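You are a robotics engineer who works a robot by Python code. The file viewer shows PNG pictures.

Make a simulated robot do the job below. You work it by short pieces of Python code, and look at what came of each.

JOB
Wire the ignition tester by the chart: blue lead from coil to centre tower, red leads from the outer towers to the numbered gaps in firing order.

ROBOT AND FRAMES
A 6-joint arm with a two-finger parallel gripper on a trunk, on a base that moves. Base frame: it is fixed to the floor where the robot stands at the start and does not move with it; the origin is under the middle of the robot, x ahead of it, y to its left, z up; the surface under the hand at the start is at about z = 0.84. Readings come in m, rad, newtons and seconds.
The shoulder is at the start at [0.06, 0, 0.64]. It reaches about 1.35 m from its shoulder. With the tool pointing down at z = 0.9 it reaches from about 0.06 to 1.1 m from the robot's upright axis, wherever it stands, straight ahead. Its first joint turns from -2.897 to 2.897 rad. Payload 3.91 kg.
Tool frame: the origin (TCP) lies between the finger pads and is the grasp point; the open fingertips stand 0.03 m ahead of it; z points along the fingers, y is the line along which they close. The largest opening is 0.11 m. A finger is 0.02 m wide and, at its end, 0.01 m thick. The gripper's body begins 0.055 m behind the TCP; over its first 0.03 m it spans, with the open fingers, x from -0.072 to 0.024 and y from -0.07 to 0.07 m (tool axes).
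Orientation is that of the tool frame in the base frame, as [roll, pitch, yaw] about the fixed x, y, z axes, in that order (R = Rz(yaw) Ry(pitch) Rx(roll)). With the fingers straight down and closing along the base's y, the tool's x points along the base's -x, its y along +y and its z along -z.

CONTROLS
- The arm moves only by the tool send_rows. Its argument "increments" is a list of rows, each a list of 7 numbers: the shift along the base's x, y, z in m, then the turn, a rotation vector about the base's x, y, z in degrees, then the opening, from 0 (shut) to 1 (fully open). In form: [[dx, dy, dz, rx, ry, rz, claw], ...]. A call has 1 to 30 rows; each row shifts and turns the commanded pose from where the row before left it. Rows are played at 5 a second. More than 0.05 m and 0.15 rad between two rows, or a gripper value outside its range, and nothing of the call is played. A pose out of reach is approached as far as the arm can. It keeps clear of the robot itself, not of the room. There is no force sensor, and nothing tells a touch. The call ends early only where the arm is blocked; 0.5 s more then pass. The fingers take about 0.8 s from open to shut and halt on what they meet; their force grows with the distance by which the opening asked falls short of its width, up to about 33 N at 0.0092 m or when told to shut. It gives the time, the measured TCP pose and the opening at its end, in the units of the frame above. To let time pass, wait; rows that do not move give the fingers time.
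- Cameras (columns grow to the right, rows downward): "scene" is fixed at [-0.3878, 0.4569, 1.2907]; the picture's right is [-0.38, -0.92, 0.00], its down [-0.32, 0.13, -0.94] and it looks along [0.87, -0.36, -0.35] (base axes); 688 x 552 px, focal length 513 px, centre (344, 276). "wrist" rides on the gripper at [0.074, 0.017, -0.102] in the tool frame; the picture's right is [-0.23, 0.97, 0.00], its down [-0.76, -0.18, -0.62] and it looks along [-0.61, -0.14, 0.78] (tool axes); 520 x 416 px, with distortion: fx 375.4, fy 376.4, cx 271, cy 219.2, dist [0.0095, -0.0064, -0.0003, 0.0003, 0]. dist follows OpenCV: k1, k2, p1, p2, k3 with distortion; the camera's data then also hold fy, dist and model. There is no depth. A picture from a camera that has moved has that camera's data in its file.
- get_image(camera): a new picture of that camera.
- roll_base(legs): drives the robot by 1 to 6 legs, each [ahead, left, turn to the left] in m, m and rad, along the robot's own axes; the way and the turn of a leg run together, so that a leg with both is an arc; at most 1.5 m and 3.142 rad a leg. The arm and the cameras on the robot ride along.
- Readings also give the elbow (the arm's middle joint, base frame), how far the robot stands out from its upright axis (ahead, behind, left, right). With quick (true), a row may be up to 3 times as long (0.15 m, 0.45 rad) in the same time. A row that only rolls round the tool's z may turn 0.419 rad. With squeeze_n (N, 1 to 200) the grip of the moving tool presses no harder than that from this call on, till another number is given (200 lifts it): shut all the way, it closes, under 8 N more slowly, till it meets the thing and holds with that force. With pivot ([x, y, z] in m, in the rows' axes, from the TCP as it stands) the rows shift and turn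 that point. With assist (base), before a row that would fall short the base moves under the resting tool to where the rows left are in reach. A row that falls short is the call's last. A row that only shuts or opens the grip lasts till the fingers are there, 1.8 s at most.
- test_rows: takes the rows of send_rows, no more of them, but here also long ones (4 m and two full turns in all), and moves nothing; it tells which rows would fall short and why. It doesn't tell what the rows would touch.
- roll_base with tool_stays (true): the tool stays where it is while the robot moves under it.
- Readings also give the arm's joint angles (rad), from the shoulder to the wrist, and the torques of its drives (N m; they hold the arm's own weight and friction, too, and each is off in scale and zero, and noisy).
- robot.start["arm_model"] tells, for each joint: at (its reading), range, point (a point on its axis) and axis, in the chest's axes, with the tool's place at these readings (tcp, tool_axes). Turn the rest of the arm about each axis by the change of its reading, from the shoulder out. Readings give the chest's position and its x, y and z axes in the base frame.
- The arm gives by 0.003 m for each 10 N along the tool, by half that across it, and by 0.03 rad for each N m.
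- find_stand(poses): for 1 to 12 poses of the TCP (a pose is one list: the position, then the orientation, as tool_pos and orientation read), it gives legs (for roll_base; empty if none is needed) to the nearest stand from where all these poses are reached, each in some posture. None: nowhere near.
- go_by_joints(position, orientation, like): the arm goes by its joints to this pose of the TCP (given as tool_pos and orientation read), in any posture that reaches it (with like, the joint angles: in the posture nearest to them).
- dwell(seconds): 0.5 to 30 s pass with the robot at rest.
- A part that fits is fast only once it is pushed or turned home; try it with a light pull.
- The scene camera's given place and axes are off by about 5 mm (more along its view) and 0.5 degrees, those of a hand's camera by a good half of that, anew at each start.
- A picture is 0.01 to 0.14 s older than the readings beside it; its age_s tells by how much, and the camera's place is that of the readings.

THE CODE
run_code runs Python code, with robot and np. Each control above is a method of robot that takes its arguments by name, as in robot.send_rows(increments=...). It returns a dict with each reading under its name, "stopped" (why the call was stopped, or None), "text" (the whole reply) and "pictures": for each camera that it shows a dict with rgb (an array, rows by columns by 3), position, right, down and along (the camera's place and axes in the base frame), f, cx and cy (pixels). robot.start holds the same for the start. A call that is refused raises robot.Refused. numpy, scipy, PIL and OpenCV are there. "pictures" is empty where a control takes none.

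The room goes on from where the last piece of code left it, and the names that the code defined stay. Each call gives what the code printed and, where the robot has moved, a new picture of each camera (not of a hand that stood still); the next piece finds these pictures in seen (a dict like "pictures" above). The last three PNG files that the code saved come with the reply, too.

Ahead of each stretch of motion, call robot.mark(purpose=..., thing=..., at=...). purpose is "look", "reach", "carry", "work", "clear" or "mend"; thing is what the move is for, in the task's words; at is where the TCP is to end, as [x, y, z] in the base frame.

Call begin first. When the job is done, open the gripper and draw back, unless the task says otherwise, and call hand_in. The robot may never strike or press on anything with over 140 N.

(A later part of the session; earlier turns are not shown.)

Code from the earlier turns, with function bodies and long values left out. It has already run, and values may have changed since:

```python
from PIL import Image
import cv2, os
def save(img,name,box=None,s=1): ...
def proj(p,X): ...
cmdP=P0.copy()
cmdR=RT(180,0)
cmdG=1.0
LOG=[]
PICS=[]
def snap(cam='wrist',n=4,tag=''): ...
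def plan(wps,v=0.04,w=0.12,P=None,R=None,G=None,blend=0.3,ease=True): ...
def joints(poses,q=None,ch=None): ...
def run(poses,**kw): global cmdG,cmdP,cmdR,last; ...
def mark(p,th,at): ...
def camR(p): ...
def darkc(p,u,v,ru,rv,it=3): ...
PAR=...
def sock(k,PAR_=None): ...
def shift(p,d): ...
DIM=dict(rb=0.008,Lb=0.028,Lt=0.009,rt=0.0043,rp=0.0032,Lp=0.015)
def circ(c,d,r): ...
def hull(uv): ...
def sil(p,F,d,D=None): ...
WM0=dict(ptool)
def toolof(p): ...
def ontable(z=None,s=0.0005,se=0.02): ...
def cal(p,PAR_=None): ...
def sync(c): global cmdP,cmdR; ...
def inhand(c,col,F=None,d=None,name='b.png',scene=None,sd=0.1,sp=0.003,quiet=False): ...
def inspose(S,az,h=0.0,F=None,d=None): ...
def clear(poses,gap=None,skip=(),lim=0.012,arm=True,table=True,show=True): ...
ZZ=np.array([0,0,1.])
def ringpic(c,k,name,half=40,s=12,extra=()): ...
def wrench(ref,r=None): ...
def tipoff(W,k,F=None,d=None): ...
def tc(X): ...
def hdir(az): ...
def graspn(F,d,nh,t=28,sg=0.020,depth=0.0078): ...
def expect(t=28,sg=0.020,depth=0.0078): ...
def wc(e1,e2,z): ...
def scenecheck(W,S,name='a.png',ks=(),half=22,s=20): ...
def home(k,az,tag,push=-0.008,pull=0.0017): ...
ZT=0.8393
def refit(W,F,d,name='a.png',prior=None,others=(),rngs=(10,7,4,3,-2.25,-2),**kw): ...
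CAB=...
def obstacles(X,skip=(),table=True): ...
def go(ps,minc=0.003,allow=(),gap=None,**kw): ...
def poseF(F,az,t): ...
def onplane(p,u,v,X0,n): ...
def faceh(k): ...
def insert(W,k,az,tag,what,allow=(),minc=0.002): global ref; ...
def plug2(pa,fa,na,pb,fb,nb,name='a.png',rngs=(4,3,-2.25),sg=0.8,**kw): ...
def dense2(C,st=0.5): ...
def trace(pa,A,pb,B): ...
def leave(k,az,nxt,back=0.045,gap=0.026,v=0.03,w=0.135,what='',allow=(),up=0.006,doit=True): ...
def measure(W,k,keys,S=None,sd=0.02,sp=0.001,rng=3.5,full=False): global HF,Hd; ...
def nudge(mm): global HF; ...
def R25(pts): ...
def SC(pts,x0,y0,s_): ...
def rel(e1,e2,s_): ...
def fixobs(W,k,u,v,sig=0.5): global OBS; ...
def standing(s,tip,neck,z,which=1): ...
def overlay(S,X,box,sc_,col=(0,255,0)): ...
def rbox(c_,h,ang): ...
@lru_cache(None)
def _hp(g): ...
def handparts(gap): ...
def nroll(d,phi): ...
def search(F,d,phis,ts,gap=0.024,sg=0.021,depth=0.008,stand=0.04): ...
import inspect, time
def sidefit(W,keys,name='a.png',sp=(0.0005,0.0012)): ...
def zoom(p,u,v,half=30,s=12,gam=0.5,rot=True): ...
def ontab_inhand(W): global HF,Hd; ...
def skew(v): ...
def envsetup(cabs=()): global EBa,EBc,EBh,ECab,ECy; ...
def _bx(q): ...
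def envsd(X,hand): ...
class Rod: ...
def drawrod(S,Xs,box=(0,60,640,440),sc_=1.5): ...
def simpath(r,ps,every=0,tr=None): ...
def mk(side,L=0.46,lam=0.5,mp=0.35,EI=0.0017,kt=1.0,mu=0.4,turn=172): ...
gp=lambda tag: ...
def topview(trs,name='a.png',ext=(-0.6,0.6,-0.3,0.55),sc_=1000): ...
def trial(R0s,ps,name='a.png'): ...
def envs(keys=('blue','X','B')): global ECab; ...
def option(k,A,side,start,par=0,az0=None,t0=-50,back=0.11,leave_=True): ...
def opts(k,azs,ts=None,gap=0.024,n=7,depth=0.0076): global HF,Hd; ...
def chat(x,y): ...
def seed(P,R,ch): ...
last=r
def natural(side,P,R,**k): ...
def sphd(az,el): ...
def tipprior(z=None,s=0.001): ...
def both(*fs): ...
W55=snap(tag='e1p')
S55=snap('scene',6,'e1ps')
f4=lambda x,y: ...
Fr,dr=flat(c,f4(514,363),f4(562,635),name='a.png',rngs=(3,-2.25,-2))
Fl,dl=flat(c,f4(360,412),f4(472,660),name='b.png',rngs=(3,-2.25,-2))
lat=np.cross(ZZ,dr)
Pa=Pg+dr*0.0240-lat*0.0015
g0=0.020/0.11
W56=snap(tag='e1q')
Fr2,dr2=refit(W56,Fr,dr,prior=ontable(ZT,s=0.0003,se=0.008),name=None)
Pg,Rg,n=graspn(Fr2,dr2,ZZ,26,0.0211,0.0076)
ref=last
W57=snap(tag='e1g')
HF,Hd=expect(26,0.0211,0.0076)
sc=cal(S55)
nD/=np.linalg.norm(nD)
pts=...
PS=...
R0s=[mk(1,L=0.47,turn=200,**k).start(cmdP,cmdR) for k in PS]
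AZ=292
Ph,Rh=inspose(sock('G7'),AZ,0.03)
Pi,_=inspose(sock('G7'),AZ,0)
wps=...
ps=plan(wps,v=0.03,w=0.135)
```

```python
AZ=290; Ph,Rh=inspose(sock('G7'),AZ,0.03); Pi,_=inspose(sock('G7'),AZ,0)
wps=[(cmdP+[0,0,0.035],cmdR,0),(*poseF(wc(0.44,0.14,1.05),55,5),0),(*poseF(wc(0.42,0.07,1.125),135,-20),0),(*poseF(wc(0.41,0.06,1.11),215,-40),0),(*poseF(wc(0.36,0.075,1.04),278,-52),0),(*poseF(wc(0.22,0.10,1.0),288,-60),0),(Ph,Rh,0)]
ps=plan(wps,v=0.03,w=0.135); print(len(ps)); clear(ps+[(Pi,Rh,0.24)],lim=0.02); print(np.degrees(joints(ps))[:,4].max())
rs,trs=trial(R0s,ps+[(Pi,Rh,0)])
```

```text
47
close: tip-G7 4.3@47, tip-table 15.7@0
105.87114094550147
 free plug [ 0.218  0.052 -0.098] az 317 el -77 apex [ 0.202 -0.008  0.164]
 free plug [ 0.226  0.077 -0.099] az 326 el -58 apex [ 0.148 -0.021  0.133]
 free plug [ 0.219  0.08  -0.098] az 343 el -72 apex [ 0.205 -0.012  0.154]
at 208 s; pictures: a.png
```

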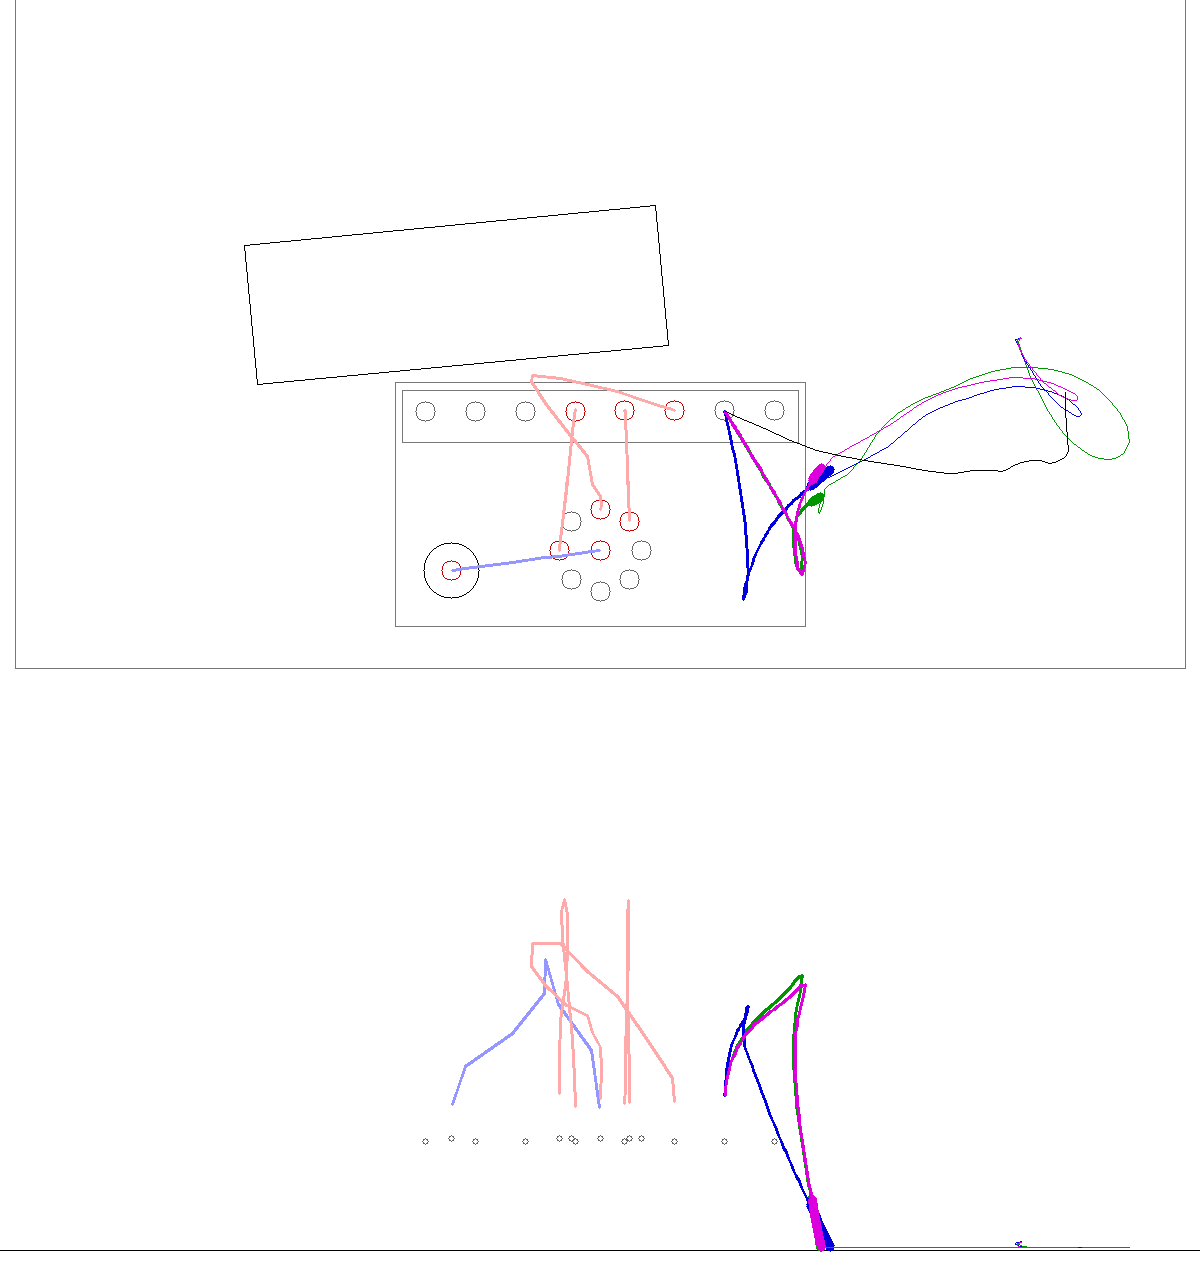

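```python
mark('carry','red lead to gap 7',Pi)
p1=plan(wps[:5],v=0.032,w=0.14); print(len(p1)); go(p1); time.sleep(0.4)
S58=snap('scene',2,'e1cs'); save(S58['rgb'],'b.png',(340,80,640,360),3.5)
```

```text
37
close: 
t 214.2 stopped None pos [ 0.5282 -0.3422  1.1276] err mm [-0.6  0.1 -0.9] rot err deg [ 0.13 -0.03  0.01] gap 0.0154 q [ 22.  -6.  96.  41.  76. -73.]
t 216.2 stopped None pos [ 0.5391 -0.3083  1.0684] err mm [ 0.   0.9 -0.6] rot err deg [ 0.2  -0.03  0.11] gap 0.0154 q [  20.    6.   92.   47.  106. -114.]
at 217 s; pictures: scene, wrist, b.png
```

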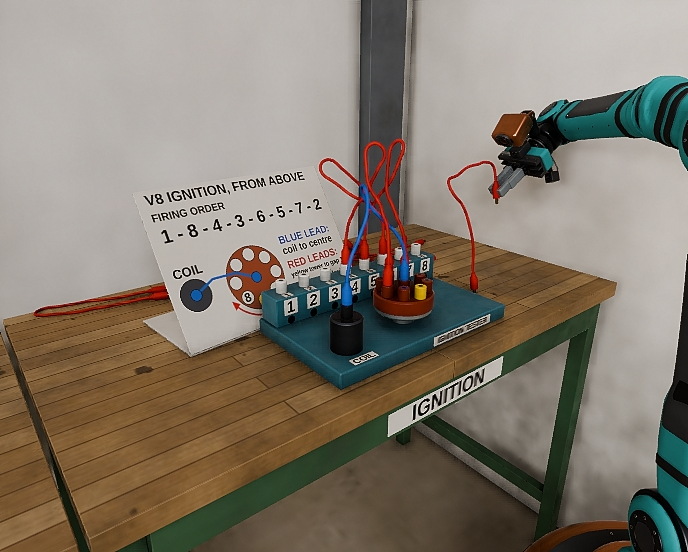

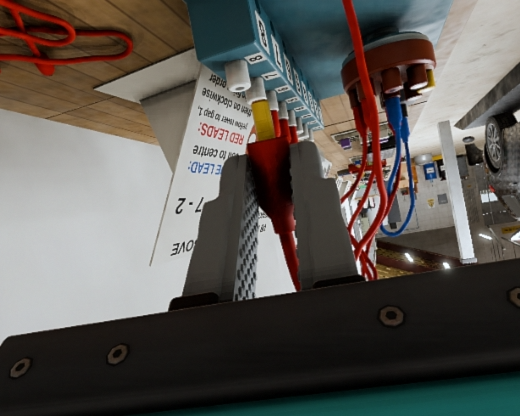

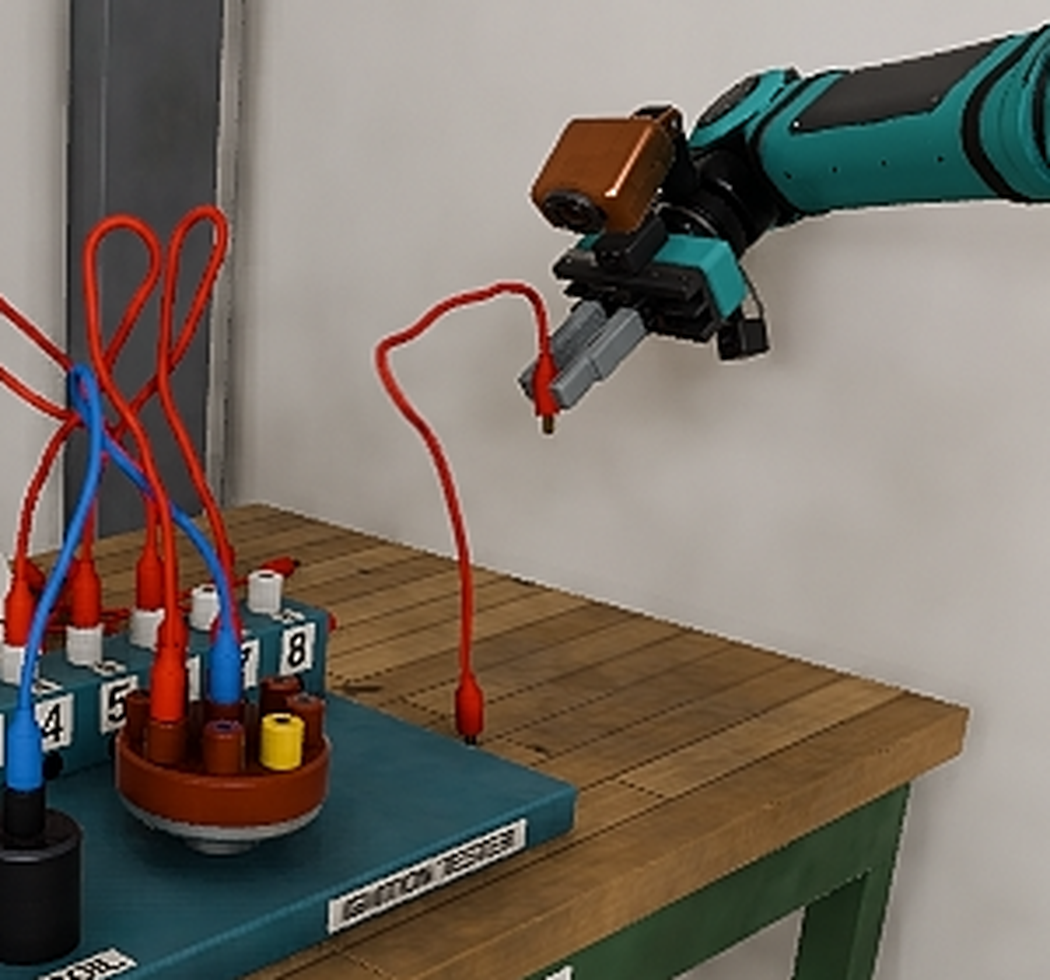

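```python
go(plan(wps[5:],v=0.024,w=0.1)); time.sleep(0.4)
W59=snap(tag='g7h'); S59=snap('scene',8,'g7hs')
print('prior',HF,Hd); HFp=HF.copy()
measure(W59,'G7',['G7','G8'],None,sd=0.02,sp=0.002,rng=3)
save(S59['rgb'],'c.png',(340,130,600,340),4)
```

```text
close: 
t 220.7 stopped None pos [ 0.5434 -0.0675  1.0026] err mm [ 1.9  1.2 -0.4] rot err deg [-0.03 -0.   -0.06] gap 0.0154 q [  -1.    8.  100.   58.   98. -115.]
prior [ 0.0117 -0.0003  0.0322] [ 0.8937 -0.0055  0.4487]
G7 [-0.3 -0.7] 0.03; G8 [ 0.5 -1.8] 0.08; 
wrist g7h G7(0.4,-0.3) G8(-0.3,0.2)
c_g7h [-0.0001  0.0003  0.0002  0.0002  0.0006  0.    ] +- [0.1 0.2 0.4 1.1 1.1 1.2]
plug F [ 0.5351 -0.0463  0.9775] d [ 0.0011 -0.0044 -1.    ] az -75.7 el -89.7 n 126 rms 0.31 {}
in hand F [0.0126 0.0002 0.031 ] d [ 0.8961 -0.0055  0.4438] angle 26.3 tip [0.026  0.0002 0.0377]
G7 tip - hole mm [ 1.5  0.2 14.5] face z 29.4 axis [ 0.001 -0.004 -1.   ]
at 221 s; pictures: scene, wrist, a.png, b.png, c.png
```

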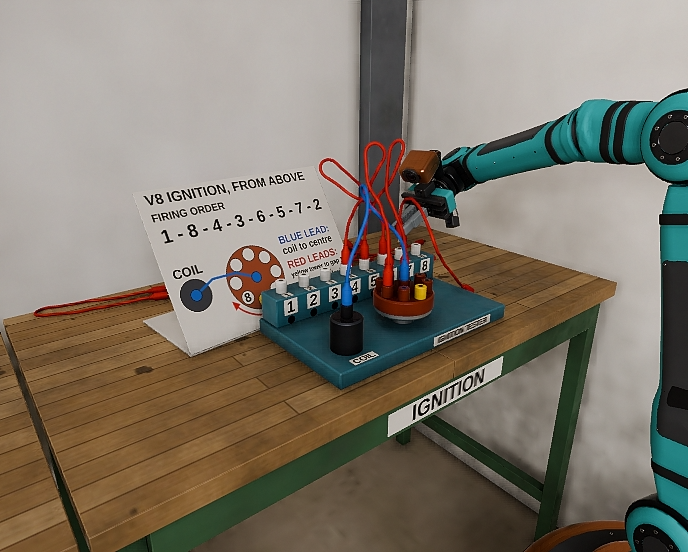

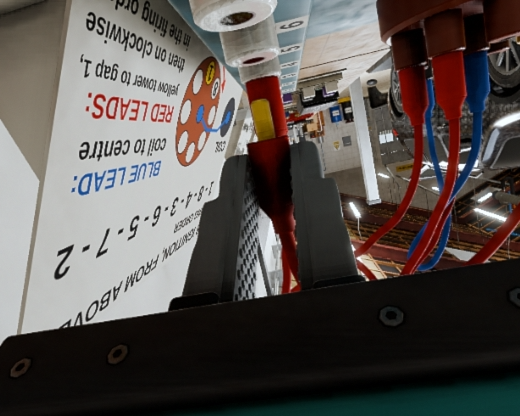

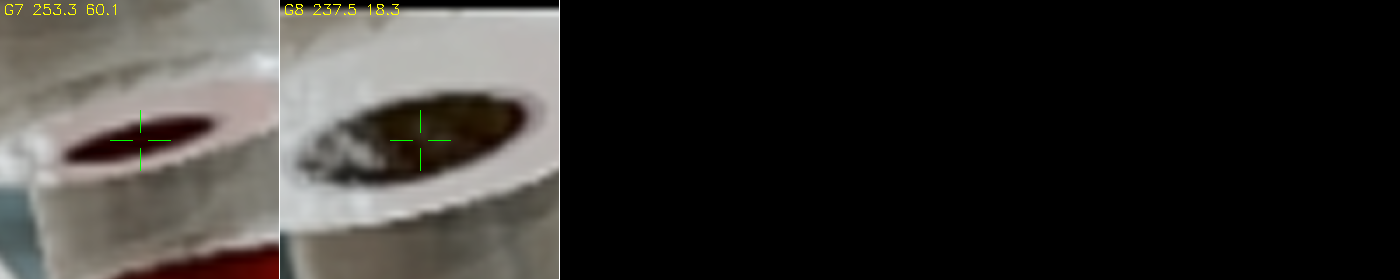

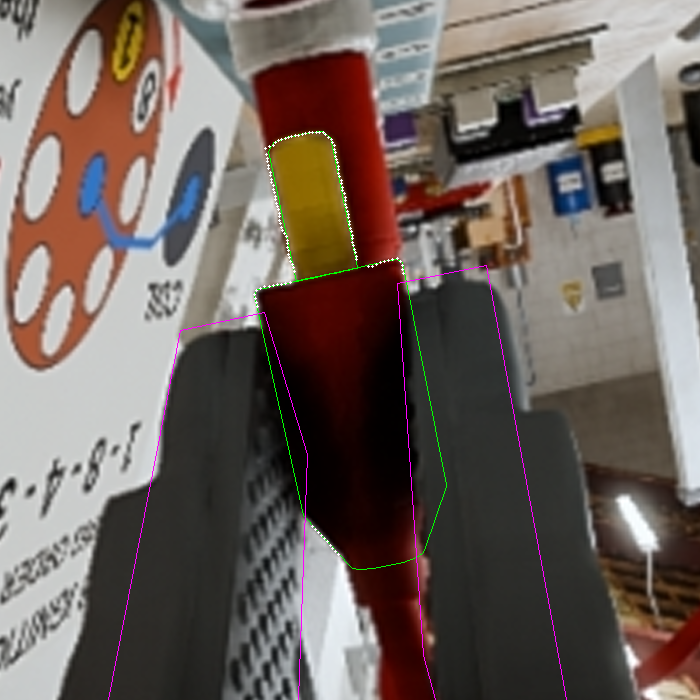

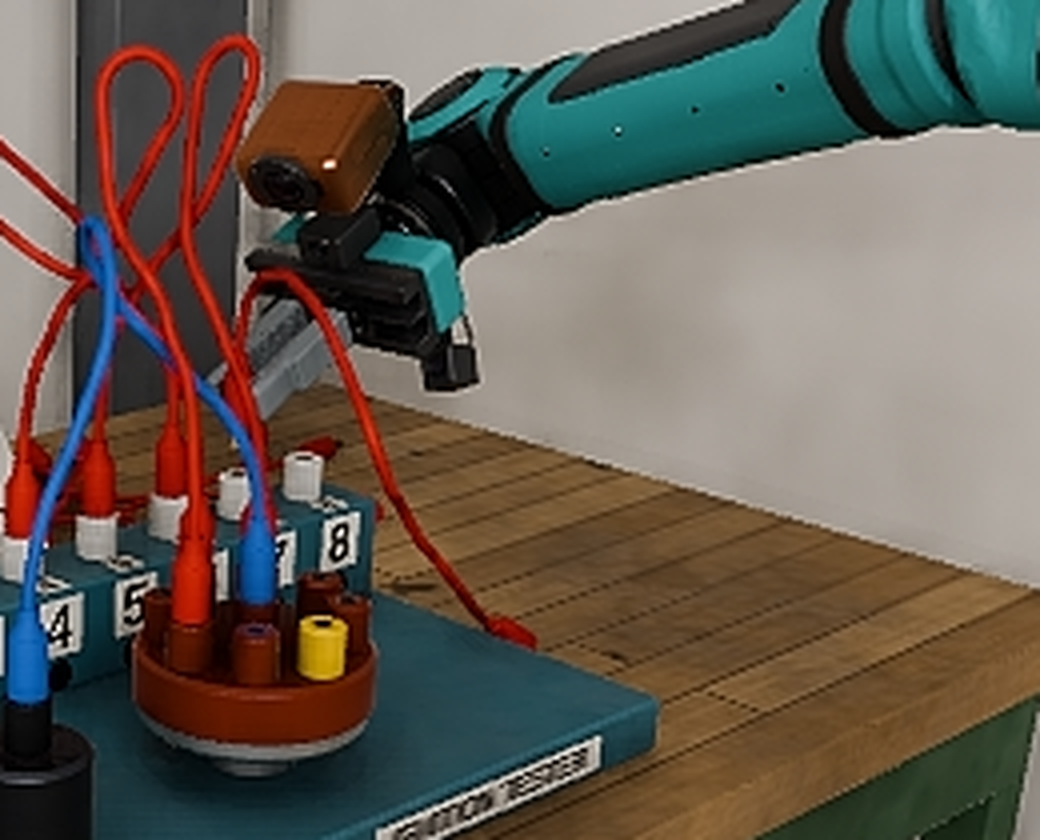

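```python
nudge(-0.6); tipoff(W59,'G7')
W60=insert(W59,'G7',AZ,'g7s','red plug into gap 7',allow=[('tip','G7')])
S60=snap('scene',8,'g7ss'); save(S60['rgb'],'a.png',(430,250,500,310),12)
```

```text
G7 tip - hole mm [ 1.4  0.8 14.5] face z 29.4 axis [ 0.001 -0.004 -1.   ]
sync [ 1.5  1.8 -0.3] [0.05 0.04 0.04]
close: tip-G7 7.1@8
t 222.7 stopped None pos [ 0.5421 -0.0702  0.9859] err mm [ 0.4 -2.3  8.7] rot err deg [ 1.19 -0.1  -0.07] gap 0.0154 q [  -0.    8.  102.   59.   98. -117.]
force [ 4.2  6.2 31.9] face mm 13.1
G7 tip - hole mm [ 0.1 -1.5 -1.8] face z 13.1 axis [ 0.001  0.021 -1.   ]
NOT IN
at 223 s; pictures: scene, wrist, b.png, a.png
```

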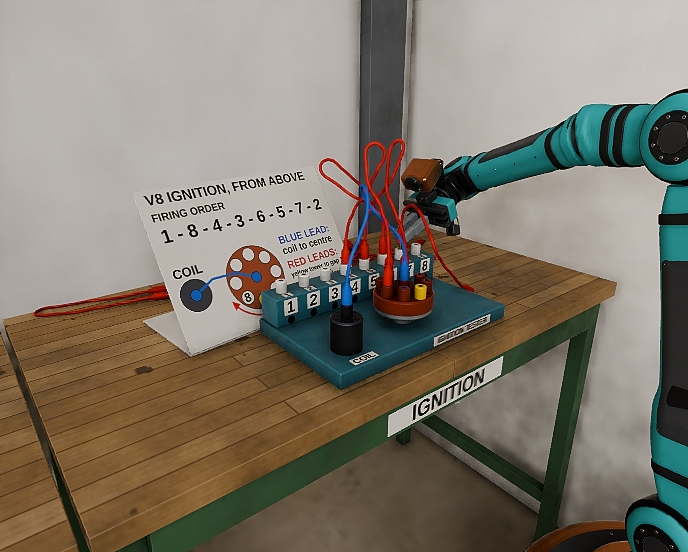

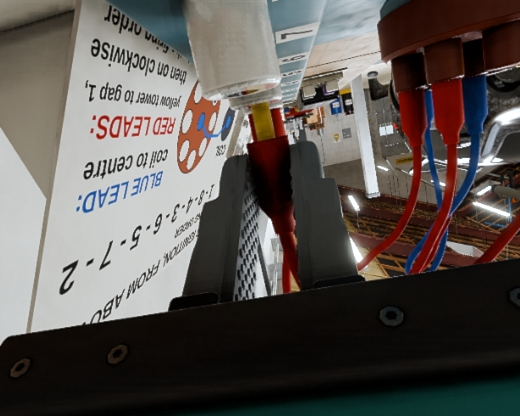

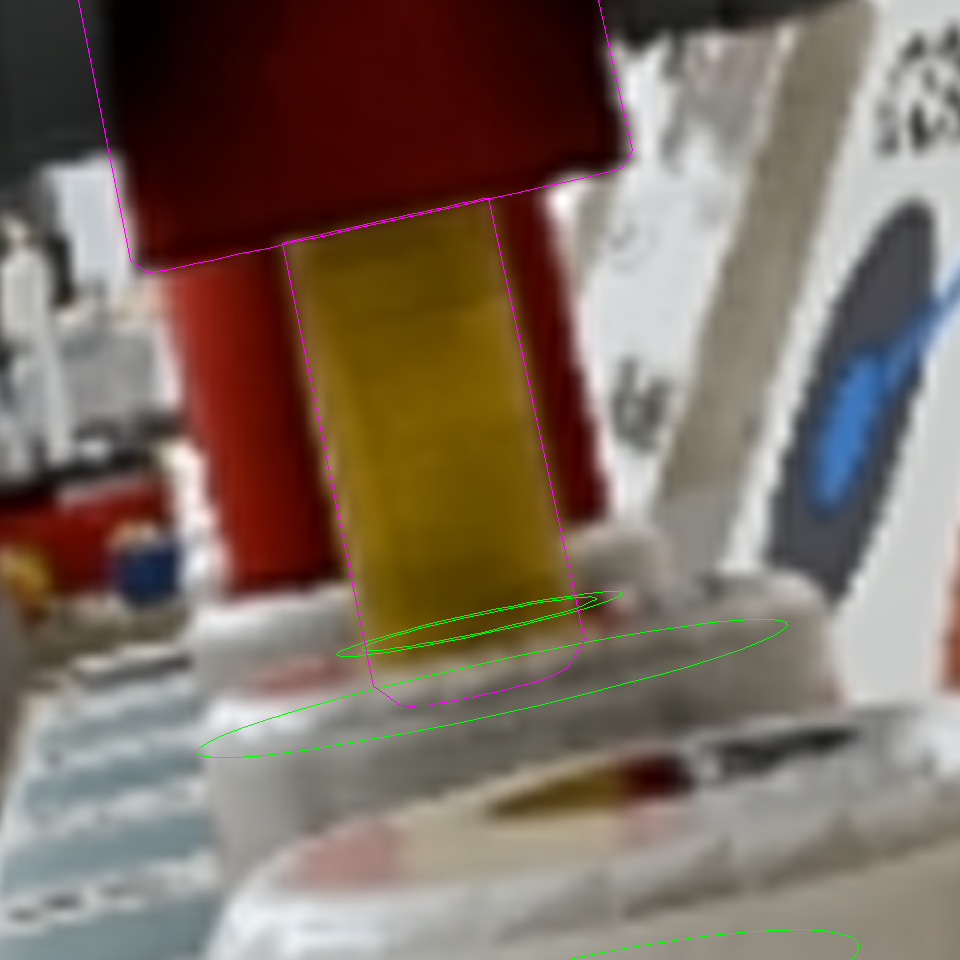

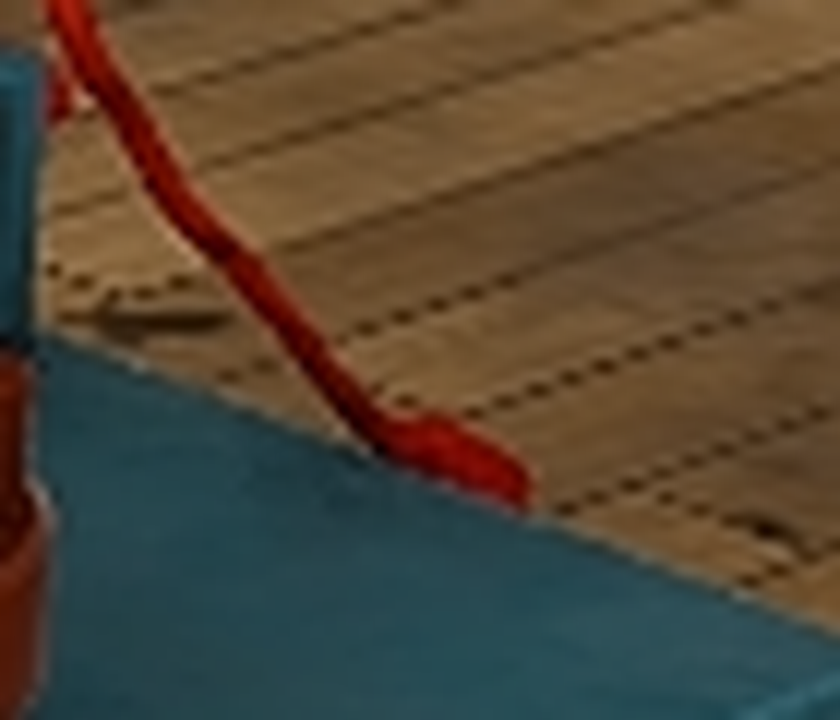

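```python
mark('mend','red plug on the rim of gap 7',inspose(sock('G7'),AZ,0)[0])
Pq=cmdP+[-0.0002,0.0016,0.0150]
run([(cmdP+[0,0,0.006],cmdR,0),(cmdP+[0,0.0008,0.012],cmdR,0),(Pq,cmdR,0)])
W61=snap(tag='g7h2'); HFo=HF.copy()
measure(W61,'G7',['G7','G8'],None,sd=0.02,sp=0.002,rng=3); print(HF-HFo)
```

```text
t 223.7 stopped None pos [ 0.5394 -0.0686  0.9899] err mm [-2.1 -2.3 -2.3] rot err deg [-0.18 -0.    0.05] gap 0.0154 q [  -0.    8.  102.   58.   98. -116.]
G7 [-1.3  0.4] 0.22; G8 [ 1.6 -0.7] 0.14; 
wrist g7h2 G7(1.8,-0.5) G8(-0.6,0.3)
c_g7h2 [-0.0004  0.0002  0.      0.0007  0.0009  0.0001] +- [0.2 0.2 0.4 1.2 1.3 1.2]
plug F [ 0.5319 -0.0477  0.9655] d [-0.0018 -0.0059 -1.    ] az -107.3 el -89.6 n 111 rms 0.20 {}
in hand F [0.0124 0.0002 0.0314] d [ 0.8974 -0.0028  0.4411] angle 26.2 tip [0.0258 0.0001 0.038 ]
G7 tip - hole mm [-1.8 -1.2  2.5] face z 17.3 axis [-0.002 -0.006 -1.   ]
[ 0.0001  0.     -0.0002]
at 224 s; pictures: scene, wrist, a.png, b.png
```

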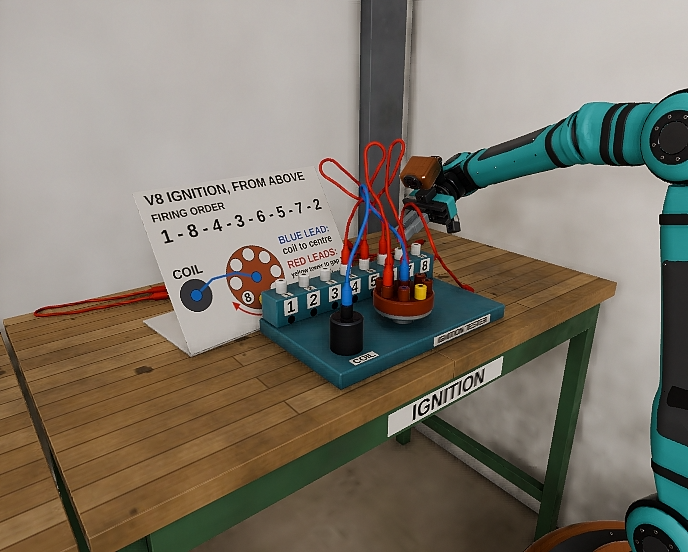

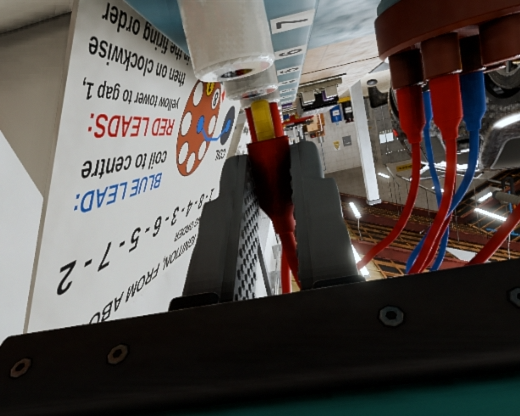

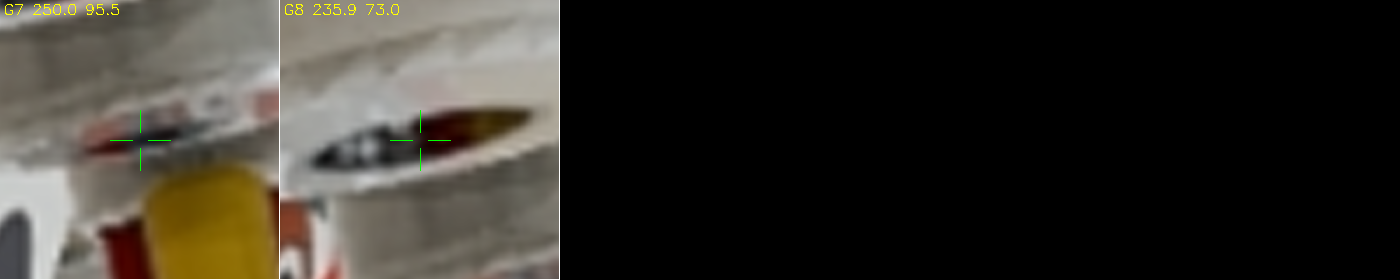

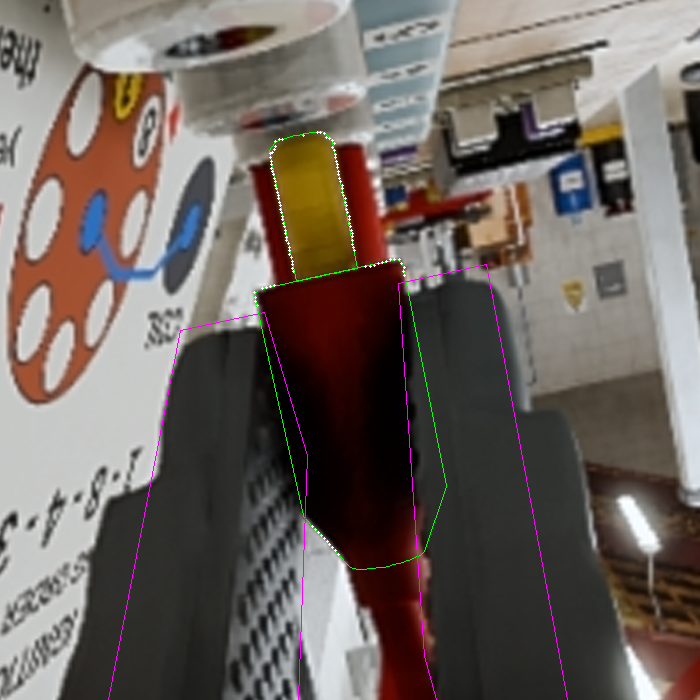

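```python
NT=[0]
def tipnow(k,W):
    NT[0]+=1; w=snap(n=1,tag='n%d'%NT[0]); PAR['c_'+w['tag']]=PAR['c_'+W['tag']].copy(); Pt,Rt=toolof(cal(w)); PICS.pop(); del PAR['c_'+w['tag']]
    e=Pt+Rt@(HF+Hd*DIM['Lp'])-sock(k); print('tip',(e*1000).round(1)); return e
PAR['c_g7h2']=(PAR['c_g7h2']+PAR['c_g7h'])/2
e=tipnow('G7',W61)
run([(cmdP+[-0.0003,0.0012,-0.003],cmdR,0)]); e=tipnow('G7',W61)
```

```text
tip [-1.8 -1.2  2.6]
t 224.3 stopped None pos [ 0.5408 -0.0667  0.9875] err mm [-0.4 -1.6 -1.7] rot err deg [-0.03  0.1  -0.02] gap 0.0154 q [  -1.    8.  102.   58.   98. -116.]
tip [-1.3  1.3 -0.2]
at 224 s; pictures: scene, wrist
```

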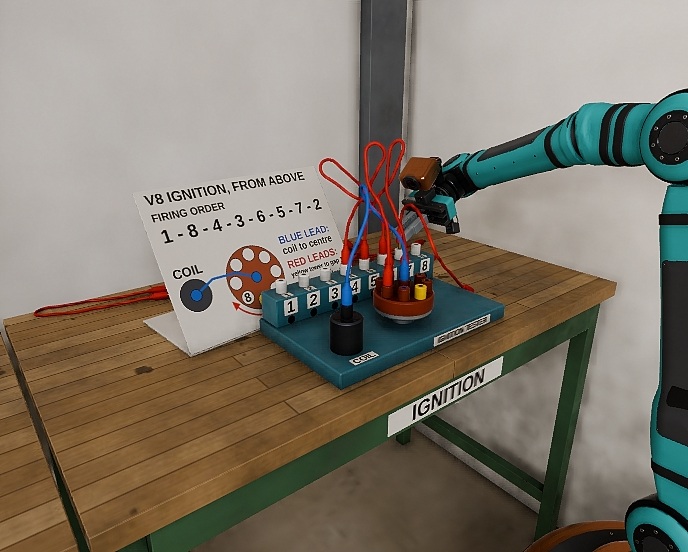

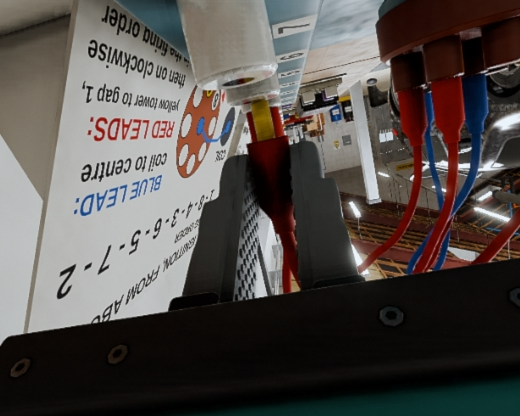

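```python
W62=snap(n=6,tag='g7h3'); PAR['c_g7h3']=PAR['c_g7h2'].copy(); c=cal(W62); Pt,Rt=toolof(c); tipoff(W62,'G7')
for w in(W59,gp('g7sx'),W61,W62):
    c1=shift(w,PAR['wm']); P1,R1=toolof(c1); q=dict(w); q['position']=w['tool_pos']+w['R']@WM0['position']; q['right'],q['down'],q['along']=(w['R']@camR(WM0)).T; P2,R2=toolof(shift(q,PAR['wm']))
    T=HF+Hd*DIM['Lp']; print(w['tag'],((P1+R1@T-sock('G7'))*1000).round(1),((P2+R2@T-sock('G7'))*1000).round(1),(w['cmdP']*1000).round(1))
ringpic(c,'G7','a.png',half=40,s=12,extra=sil(c,Pt+Rt@HF,Rt@Hd))
```

```text
G7 tip - hole mm [-1.3  1.3 -0.2] face z 14.6 axis [-0.004 -0.004 -1.   ]
g7h [ 0.8  0.8 14.1] [ 1.9 -0.1 14.3] [ 541.5  -68.7 1003. ]
g7sx [-0.3 -1.7 -1.7] [ 0.6 -1.7 -1.8] [541.7 -67.9 977.2]
g7h2 [-1.7 -1.4  3.2] [-2.3 -1.1  1.7] [541.5 -66.3 992.2]
g7h3 [-2.   1.5 -0.2] [-0.9  0.9 -0.6] [541.2 -65.1 989.2]
at 224 s; pictures: a.png
```

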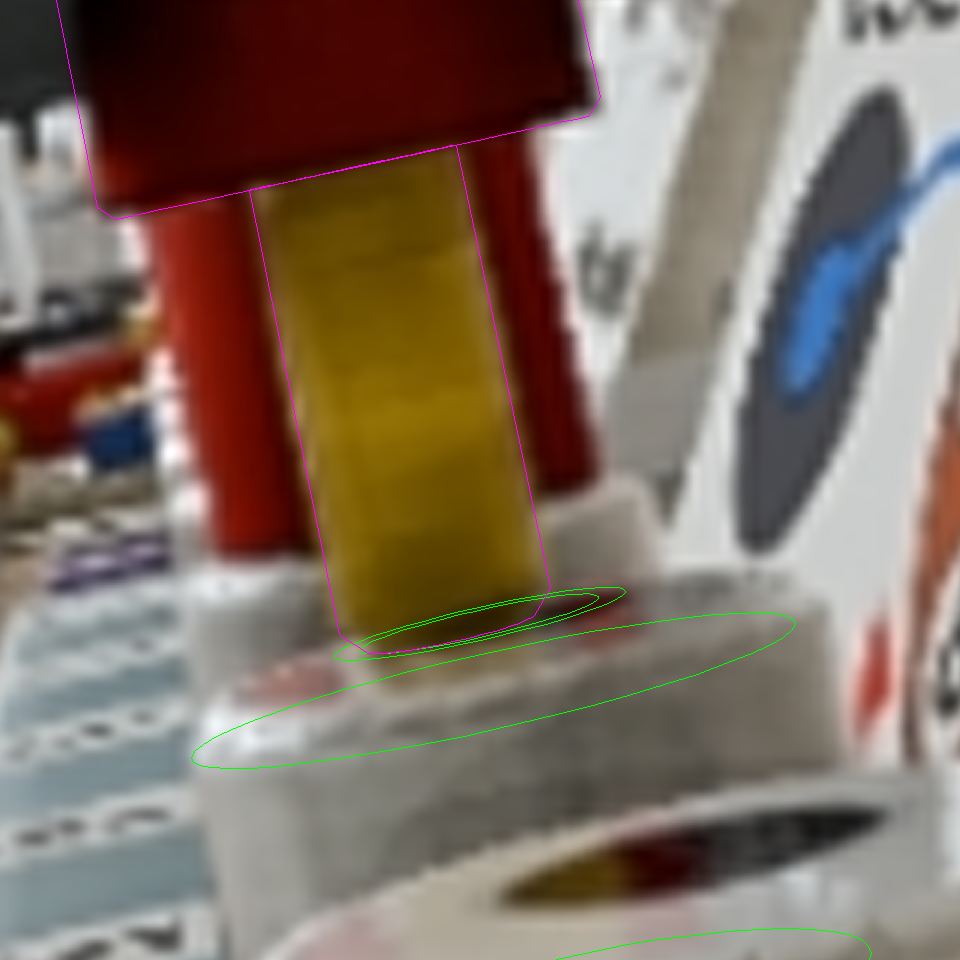

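```python
src=inspect.getsource(sidefit).replace("r=0.0104 if k[0]!='G' else 0.0095","r=0.0104"); exec(src)
def drawsides(W,keys,name='a.png',s=3,box=(150,0,520,200)):
    c=cal(W); im=cv2.resize(W['rgb'][box[1]:box[3],box[0]:box[2]],None,fx=s,fy=s,interpolation=cv2.INTER_CUBIC); im=(255*(im/255.)**0.55).astype(np.uint8)
    f=lambda X:np.round((X-box[:2]+0.5)*s).astype(np.int32)
    for k in keys:
        cv2.polylines(im,[f(hull(proj(c,np.vstack([circ(sock(k)-[0,0,z],ZZ,0.0104) for z in(0.001,0.018)]))))],True,(0,255,0),1)
    Image.fromarray(im).save(name)
for w in(gp('g7sx'),W62):
    sidefit(w,['G8','G7','T4','T5','T6'],sp=(0.001,0.002)); tipoff(w,'G7')
drawsides(W62,['G8','G7','T4','T5','T6','C','T7'],s=3.6)
```

```text
G8 [(np.float64(-2.34), 10, np.float64(0.43)), (np.float64(2.08), 15, np.float64(0.28))]; G7 [(np.float64(0.12), 11, np.float64(0.47)), (np.float64(0.88), 4, np.float64(0.14))]; T4 [(np.float64(-0.01), 16, np.float64(0.16)), (np.float64(0.75), 3, np.float64(0.61))]; T5 [(np.float64(0.42), 16, np.float64(0.1)), (np.float64(0.64), 16, np.float64(0.15))]; T6 [None, (np.float64(0.39), 7, np.float64(0.06))]; 
before [-2.03 -0.32 -0.25 -0.1 ]
after [-0.34  0.64 -0.12  0.06] [ 0.0006 -0.0001  0.0001 -0.0003 -0.0015 -0.0003] radii [np.float64(10.34), np.float64(10.6), np.float64(10.59), np.float64(10.66)]
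G7 tip - hole mm [-0.3 -1.7 -1.8] face z 13.1 axis [-0.001  0.018 -1.   ]
G8 [(np.float64(-2.03), 12, np.float64(0.49)), (np.float64(2.09), 14, np.float64(0.52))]; G7 [None, (np.float64(0.65), 4, np.float64(0.26))]; T4 [(np.float64(-0.36), 16, np.float64(0.14)), (np.float64(0.25), 9, np.float64(0.63))]; T5 [(np.float64(-0.31), 16, np.float64(0.11)), (np.float64(1.11), 15, np.float64(0.11))]; T6 [None, (np.float64(1.28), 5, np.float64(0.06))]; 
before [-1.87 -0.15 -0.53]
after [-0.03  0.22 -0.15] [ 0.0005 -0.0001  0.0002 -0.0001 -0.0006 -0.    ] radii [np.float64(10.4), np.float64(10.29), np.float64(10.6)]
G7 tip - hole mm [-2.   1.3 -0.4] face z 14.5 axis [-0.004 -0.004 -1.   ]
at 224 s; pictures: a.png
```

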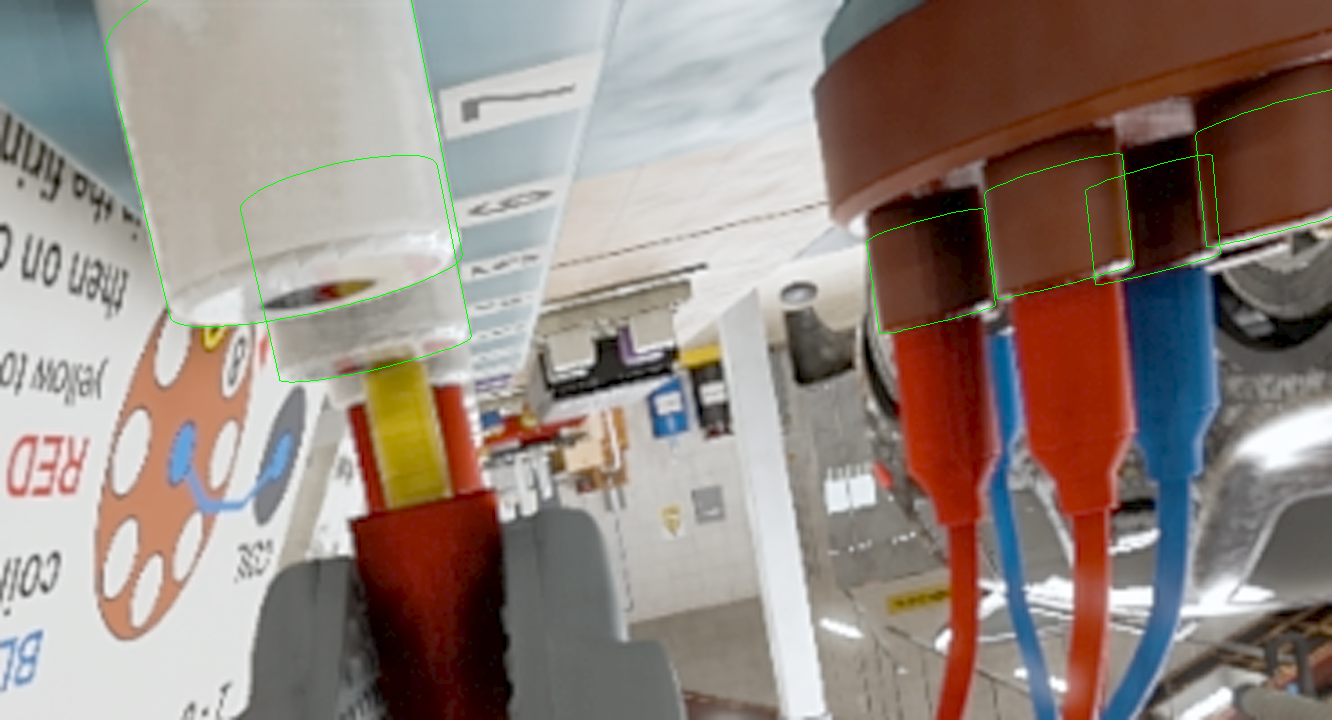

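```python
run([(cmdP+[0.0015,-0.0012,-0.0003],cmdR,0)])
W63=snap(n=6,tag='g7h4'); sidefit(W63,['G8','G7','T4','T5'],sp=(0.0006,0.0015)); tipoff(W63,'G7')
c=cal(W63); Pt,Rt=toolof(c); ringpic(c,'G7','a.png',half=40,s=8,extra=sil(c,Pt+Rt@HF,Rt@Hd))
```

```text
t 224.9 stopped None pos [ 0.5416 -0.0693  0.9881] err mm [-1.1 -3.  -0.8] rot err deg [-0.02  0.06 -0.13] gap 0.0154 q [  -1.    8.  102.   58.   98. -116.]
G8 [(np.float64(1.03), 13, np.float64(0.53)), (np.float64(0.31), 15, np.float64(0.7))]; G7 [(np.float64(0.87), 6, np.float64(0.45)), (np.float64(-0.76), 3, np.float64(0.29))]; T4 [(np.float64(1.4), 16, np.float64(0.16)), (np.float64(2.06), 12, np.float64(1.16))]; T5 [(np.float64(1.74), 16, np.float64(0.09)), (np.float64(-0.68), 16, np.float64(0.17))]; 
before [ 0.31  0.78 -0.36  0.89]
after [-0.2   0.36 -0.72  0.51] [-0.0001 -0.      0.0001 -0.0001 -0.0005 -0.    ] radii [np.float64(10.55), np.float64(10.37), np.float64(11.53), np.float64(10.65)]
G7 tip - hole mm [-0.2 -1.  -0.2] face z 14.7 axis [-0.003 -0.005 -1.   ]
at 225 s; pictures: scene, wrist, a.png
```

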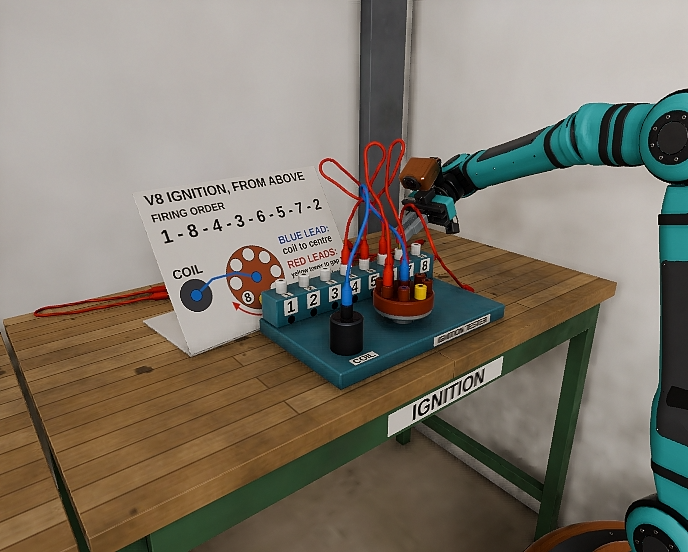

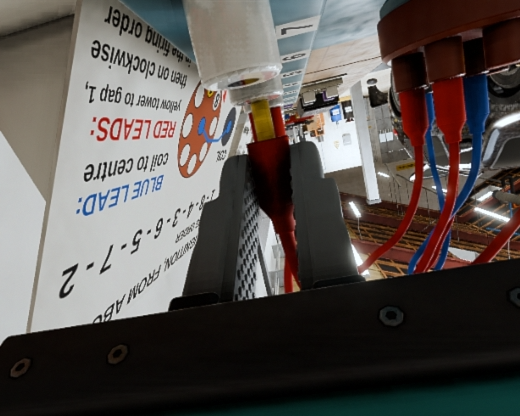

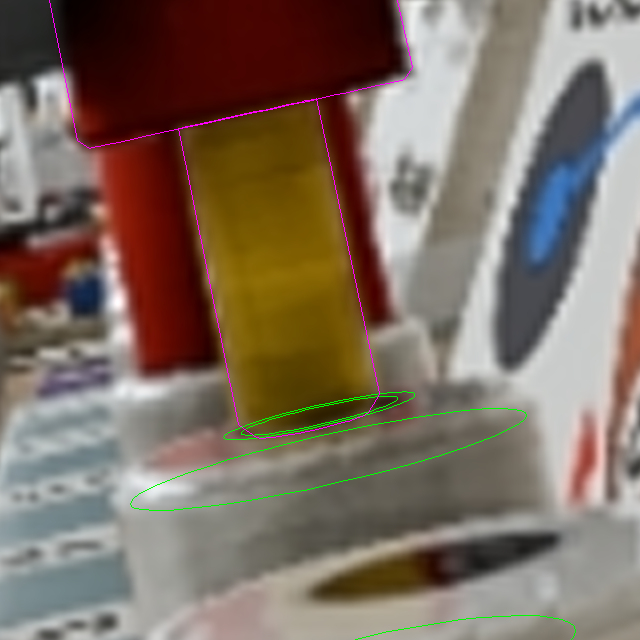

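```python
mark('work','red plug into gap 7',inspose(sock('G7'),AZ,0)[0])
ref=last; P1=cmdP+[0.0001,0.0005,-0.0015]
run([(P1,cmdR,0),(P1-[0,0,0.0025],cmdR,0),(P1-[0,0,0.005],cmdR,0)]); print(wrench(ref),'face %.1f'%(faceh('G7')*1000))
if faceh('G7')<0.0115:
    P_,R_=inspose(sock('G7'),AZ,0); cmdP[:2]=P_[:2]
    W64=home('G7',AZ,'g7s2')
```

```text
t 225.6 stopped None pos [ 0.543  -0.0689  0.9852] err mm [ 0.2 -3.1  2.8] rot err deg [0.44 0.14 0.06] gap 0.0154 q [  -1.    8.  102.   59.   98. -116.]
[ 1.2  0.9 14. ] face 12.1
at 226 s; pictures: scene, wrist
```

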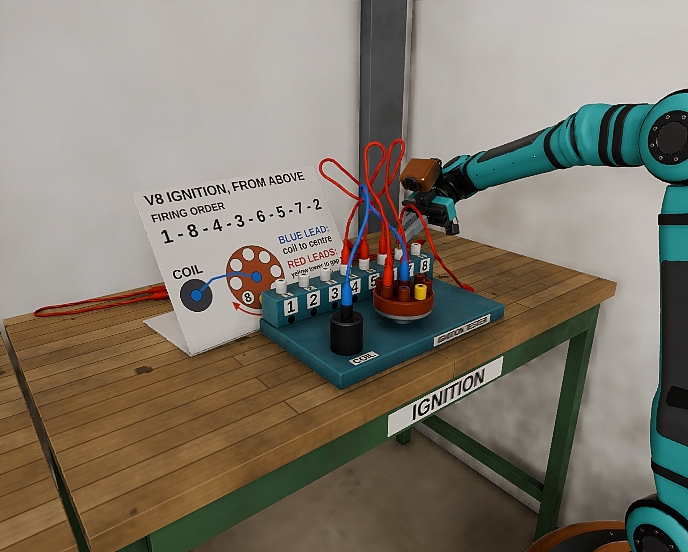

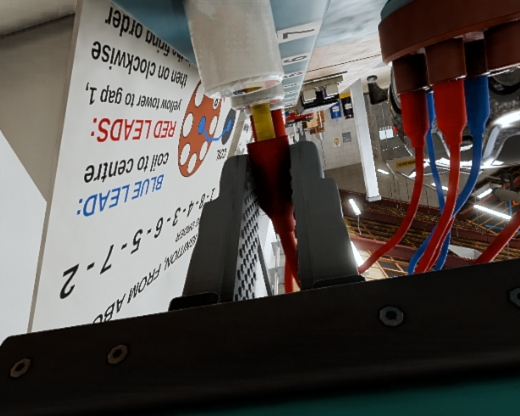

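```python
W64=snap(n=6,tag='g7h5'); sidefit(W64,['G8','G7','T5'],sp=(0.0006,0.0015)); tipoff(W64,'G7')
c=cal(W64); Pt,Rt=toolof(c); ringpic(c,'G7','a.png',half=40,s=10,extra=sil(c,Pt+Rt@HF,Rt@Hd))
for r in LOG[-7:]: print(np.round(r['tool_pos'],4), np.round(r['joint torques'],1))
```

```text
G8 [(np.float64(-2.26), 10, np.float64(0.34)), (np.float64(1.84), 16, np.float64(0.31))]; G7 [None, (np.float64(1.03), 5, np.float64(0.17))]; T5 [(np.float64(-0.32), 16, np.float64(0.1)), (np.float64(0.85), 12, np.float64(0.09))]; 
before [-1.99 -0.47]
after [-0.06  0.07] [ 0.0005 -0.0001  0.0002 -0.     -0.0001  0.    ] radii [np.float64(10.31), np.float64(10.55)]
G7 tip - hole mm [-0.1  0.3 -1.5] face z 13.4 axis [-0.004  0.004 -1.   ]
[ 0.5391 -0.3083  1.0684] [  0.8 -30.6  -1.4 -21.3   1.2   0.5   0.3]
[ 0.5434 -0.0675  1.0026] [  1.5 -32.3  -1.9 -21.    1.4   0.6   0.2]
[ 0.5421 -0.0702  0.9859] [  3.5 -15.6  -1.6  -5.8  -5.1  -1.2   0.4]
[ 0.5394 -0.0686  0.9899] [  1.4 -31.8  -1.4 -20.7   1.4   0.6   0.3]
[ 0.5408 -0.0667  0.9875] [  0.7 -33.1  -1.4 -20.7   1.4   0.5   0.2]
[ 0.5416 -0.0693  0.9881] [  0.9 -32.7  -1.4 -20.2   1.5   0.4   0.2]
[ 0.543  -0.0689  0.9852] [  0.6 -24.6  -1.2 -14.   -1.2  -0.4   0.3]
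at 226 s; pictures: a.png
```

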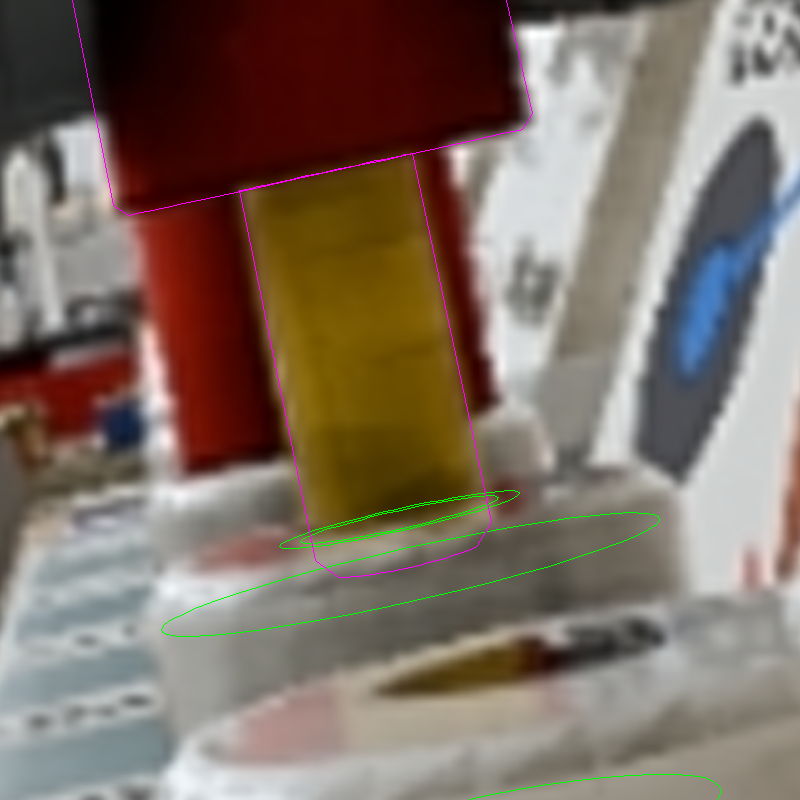

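```python
S64=snap('scene',16,'g7h5s'); sc=cal(S64); c=cal(W64); Pt,Rt=toolof(c)
uv=proj(sc,[Pt+Rt@(HF+Hd*0.006),sock('G7'),sock('G8')]); print(uv)
u0,v0=int(round(uv[0,0])),int(round(uv[0,1])); im=S64['rgb'].astype(float)
print('cols',np.arange(u0-6,u0+7))
for v in range(v0-4,v0+10): print(v,(im[v,u0-6:u0+7]@[0.3,0.59,0.11]).round().astype(int))
print('G8 hole',darkc(sc,uv[2,0],uv[2,1],3,1.5),'G7 hole earlier',darkc(cal(S55),uv[1,0],uv[1,1],3,1.5))
scenecheck(W64,S64,'b.png',ks=['G7','G8'],half=18,s=18)
Image.fromarray(np.hstack([zoom(S64,u0,v0,half=18,s=18,gam=0.7,rot=False),np.array(Image.open('b.png'))])).save('b.png')
```

```text
[[399.304  245.1053]
 [399.2558 248.3493]
 [415.4869 244.0166]]
cols [393 394 395 396 397 398 399 400 401 402 403 404 405]
241 [62 58 58 31 47 44 62 80 85 67 50 64 54]
242 [63 59 63 32 50 45 37 77 72 72 70 64 57]
243 [64 61 56 21 37 39 31 61 63 71 71 66 60]
244 [44 47 56 64 65 25 90 71 48 77 77 74 63]
245 [ 61  59  58  55  56  36 107  86  33  75  80  86  65]
246 [ 54  47  52  50  52  39 102  79  29  69  76  75  72]
247 [ 61  53  43  38 100  41  92  64  70  64  77  81  73]
248 [ 44  32 131 128 107  29  78  51  88  51  76  85  64]
249 [ 35  79 193 140 114 107  89 103 158  41  72  82  76]
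250 [ 16  47 138 175 164 178 185 193 202  78  67  77  79]
251 [ 66  77 133 158 169 169 169 172 189 117  63  74  79]
252 [ 52  55 135 160 167 168 166 168 182 131  58  75  88]
253 [ 25  39 142 160 165 167 165 169 177 170  59  73  76]
254 [  9  29 143 163 169 168 164 167 181 135  59  74  80]
G8 hole (np.float64(415.61805890669905), np.float64(244.03990680023261)) G7 hole earlier (np.float64(399.4154060354092), np.float64(247.98987327129868))
at 226 s; pictures: b.png
```

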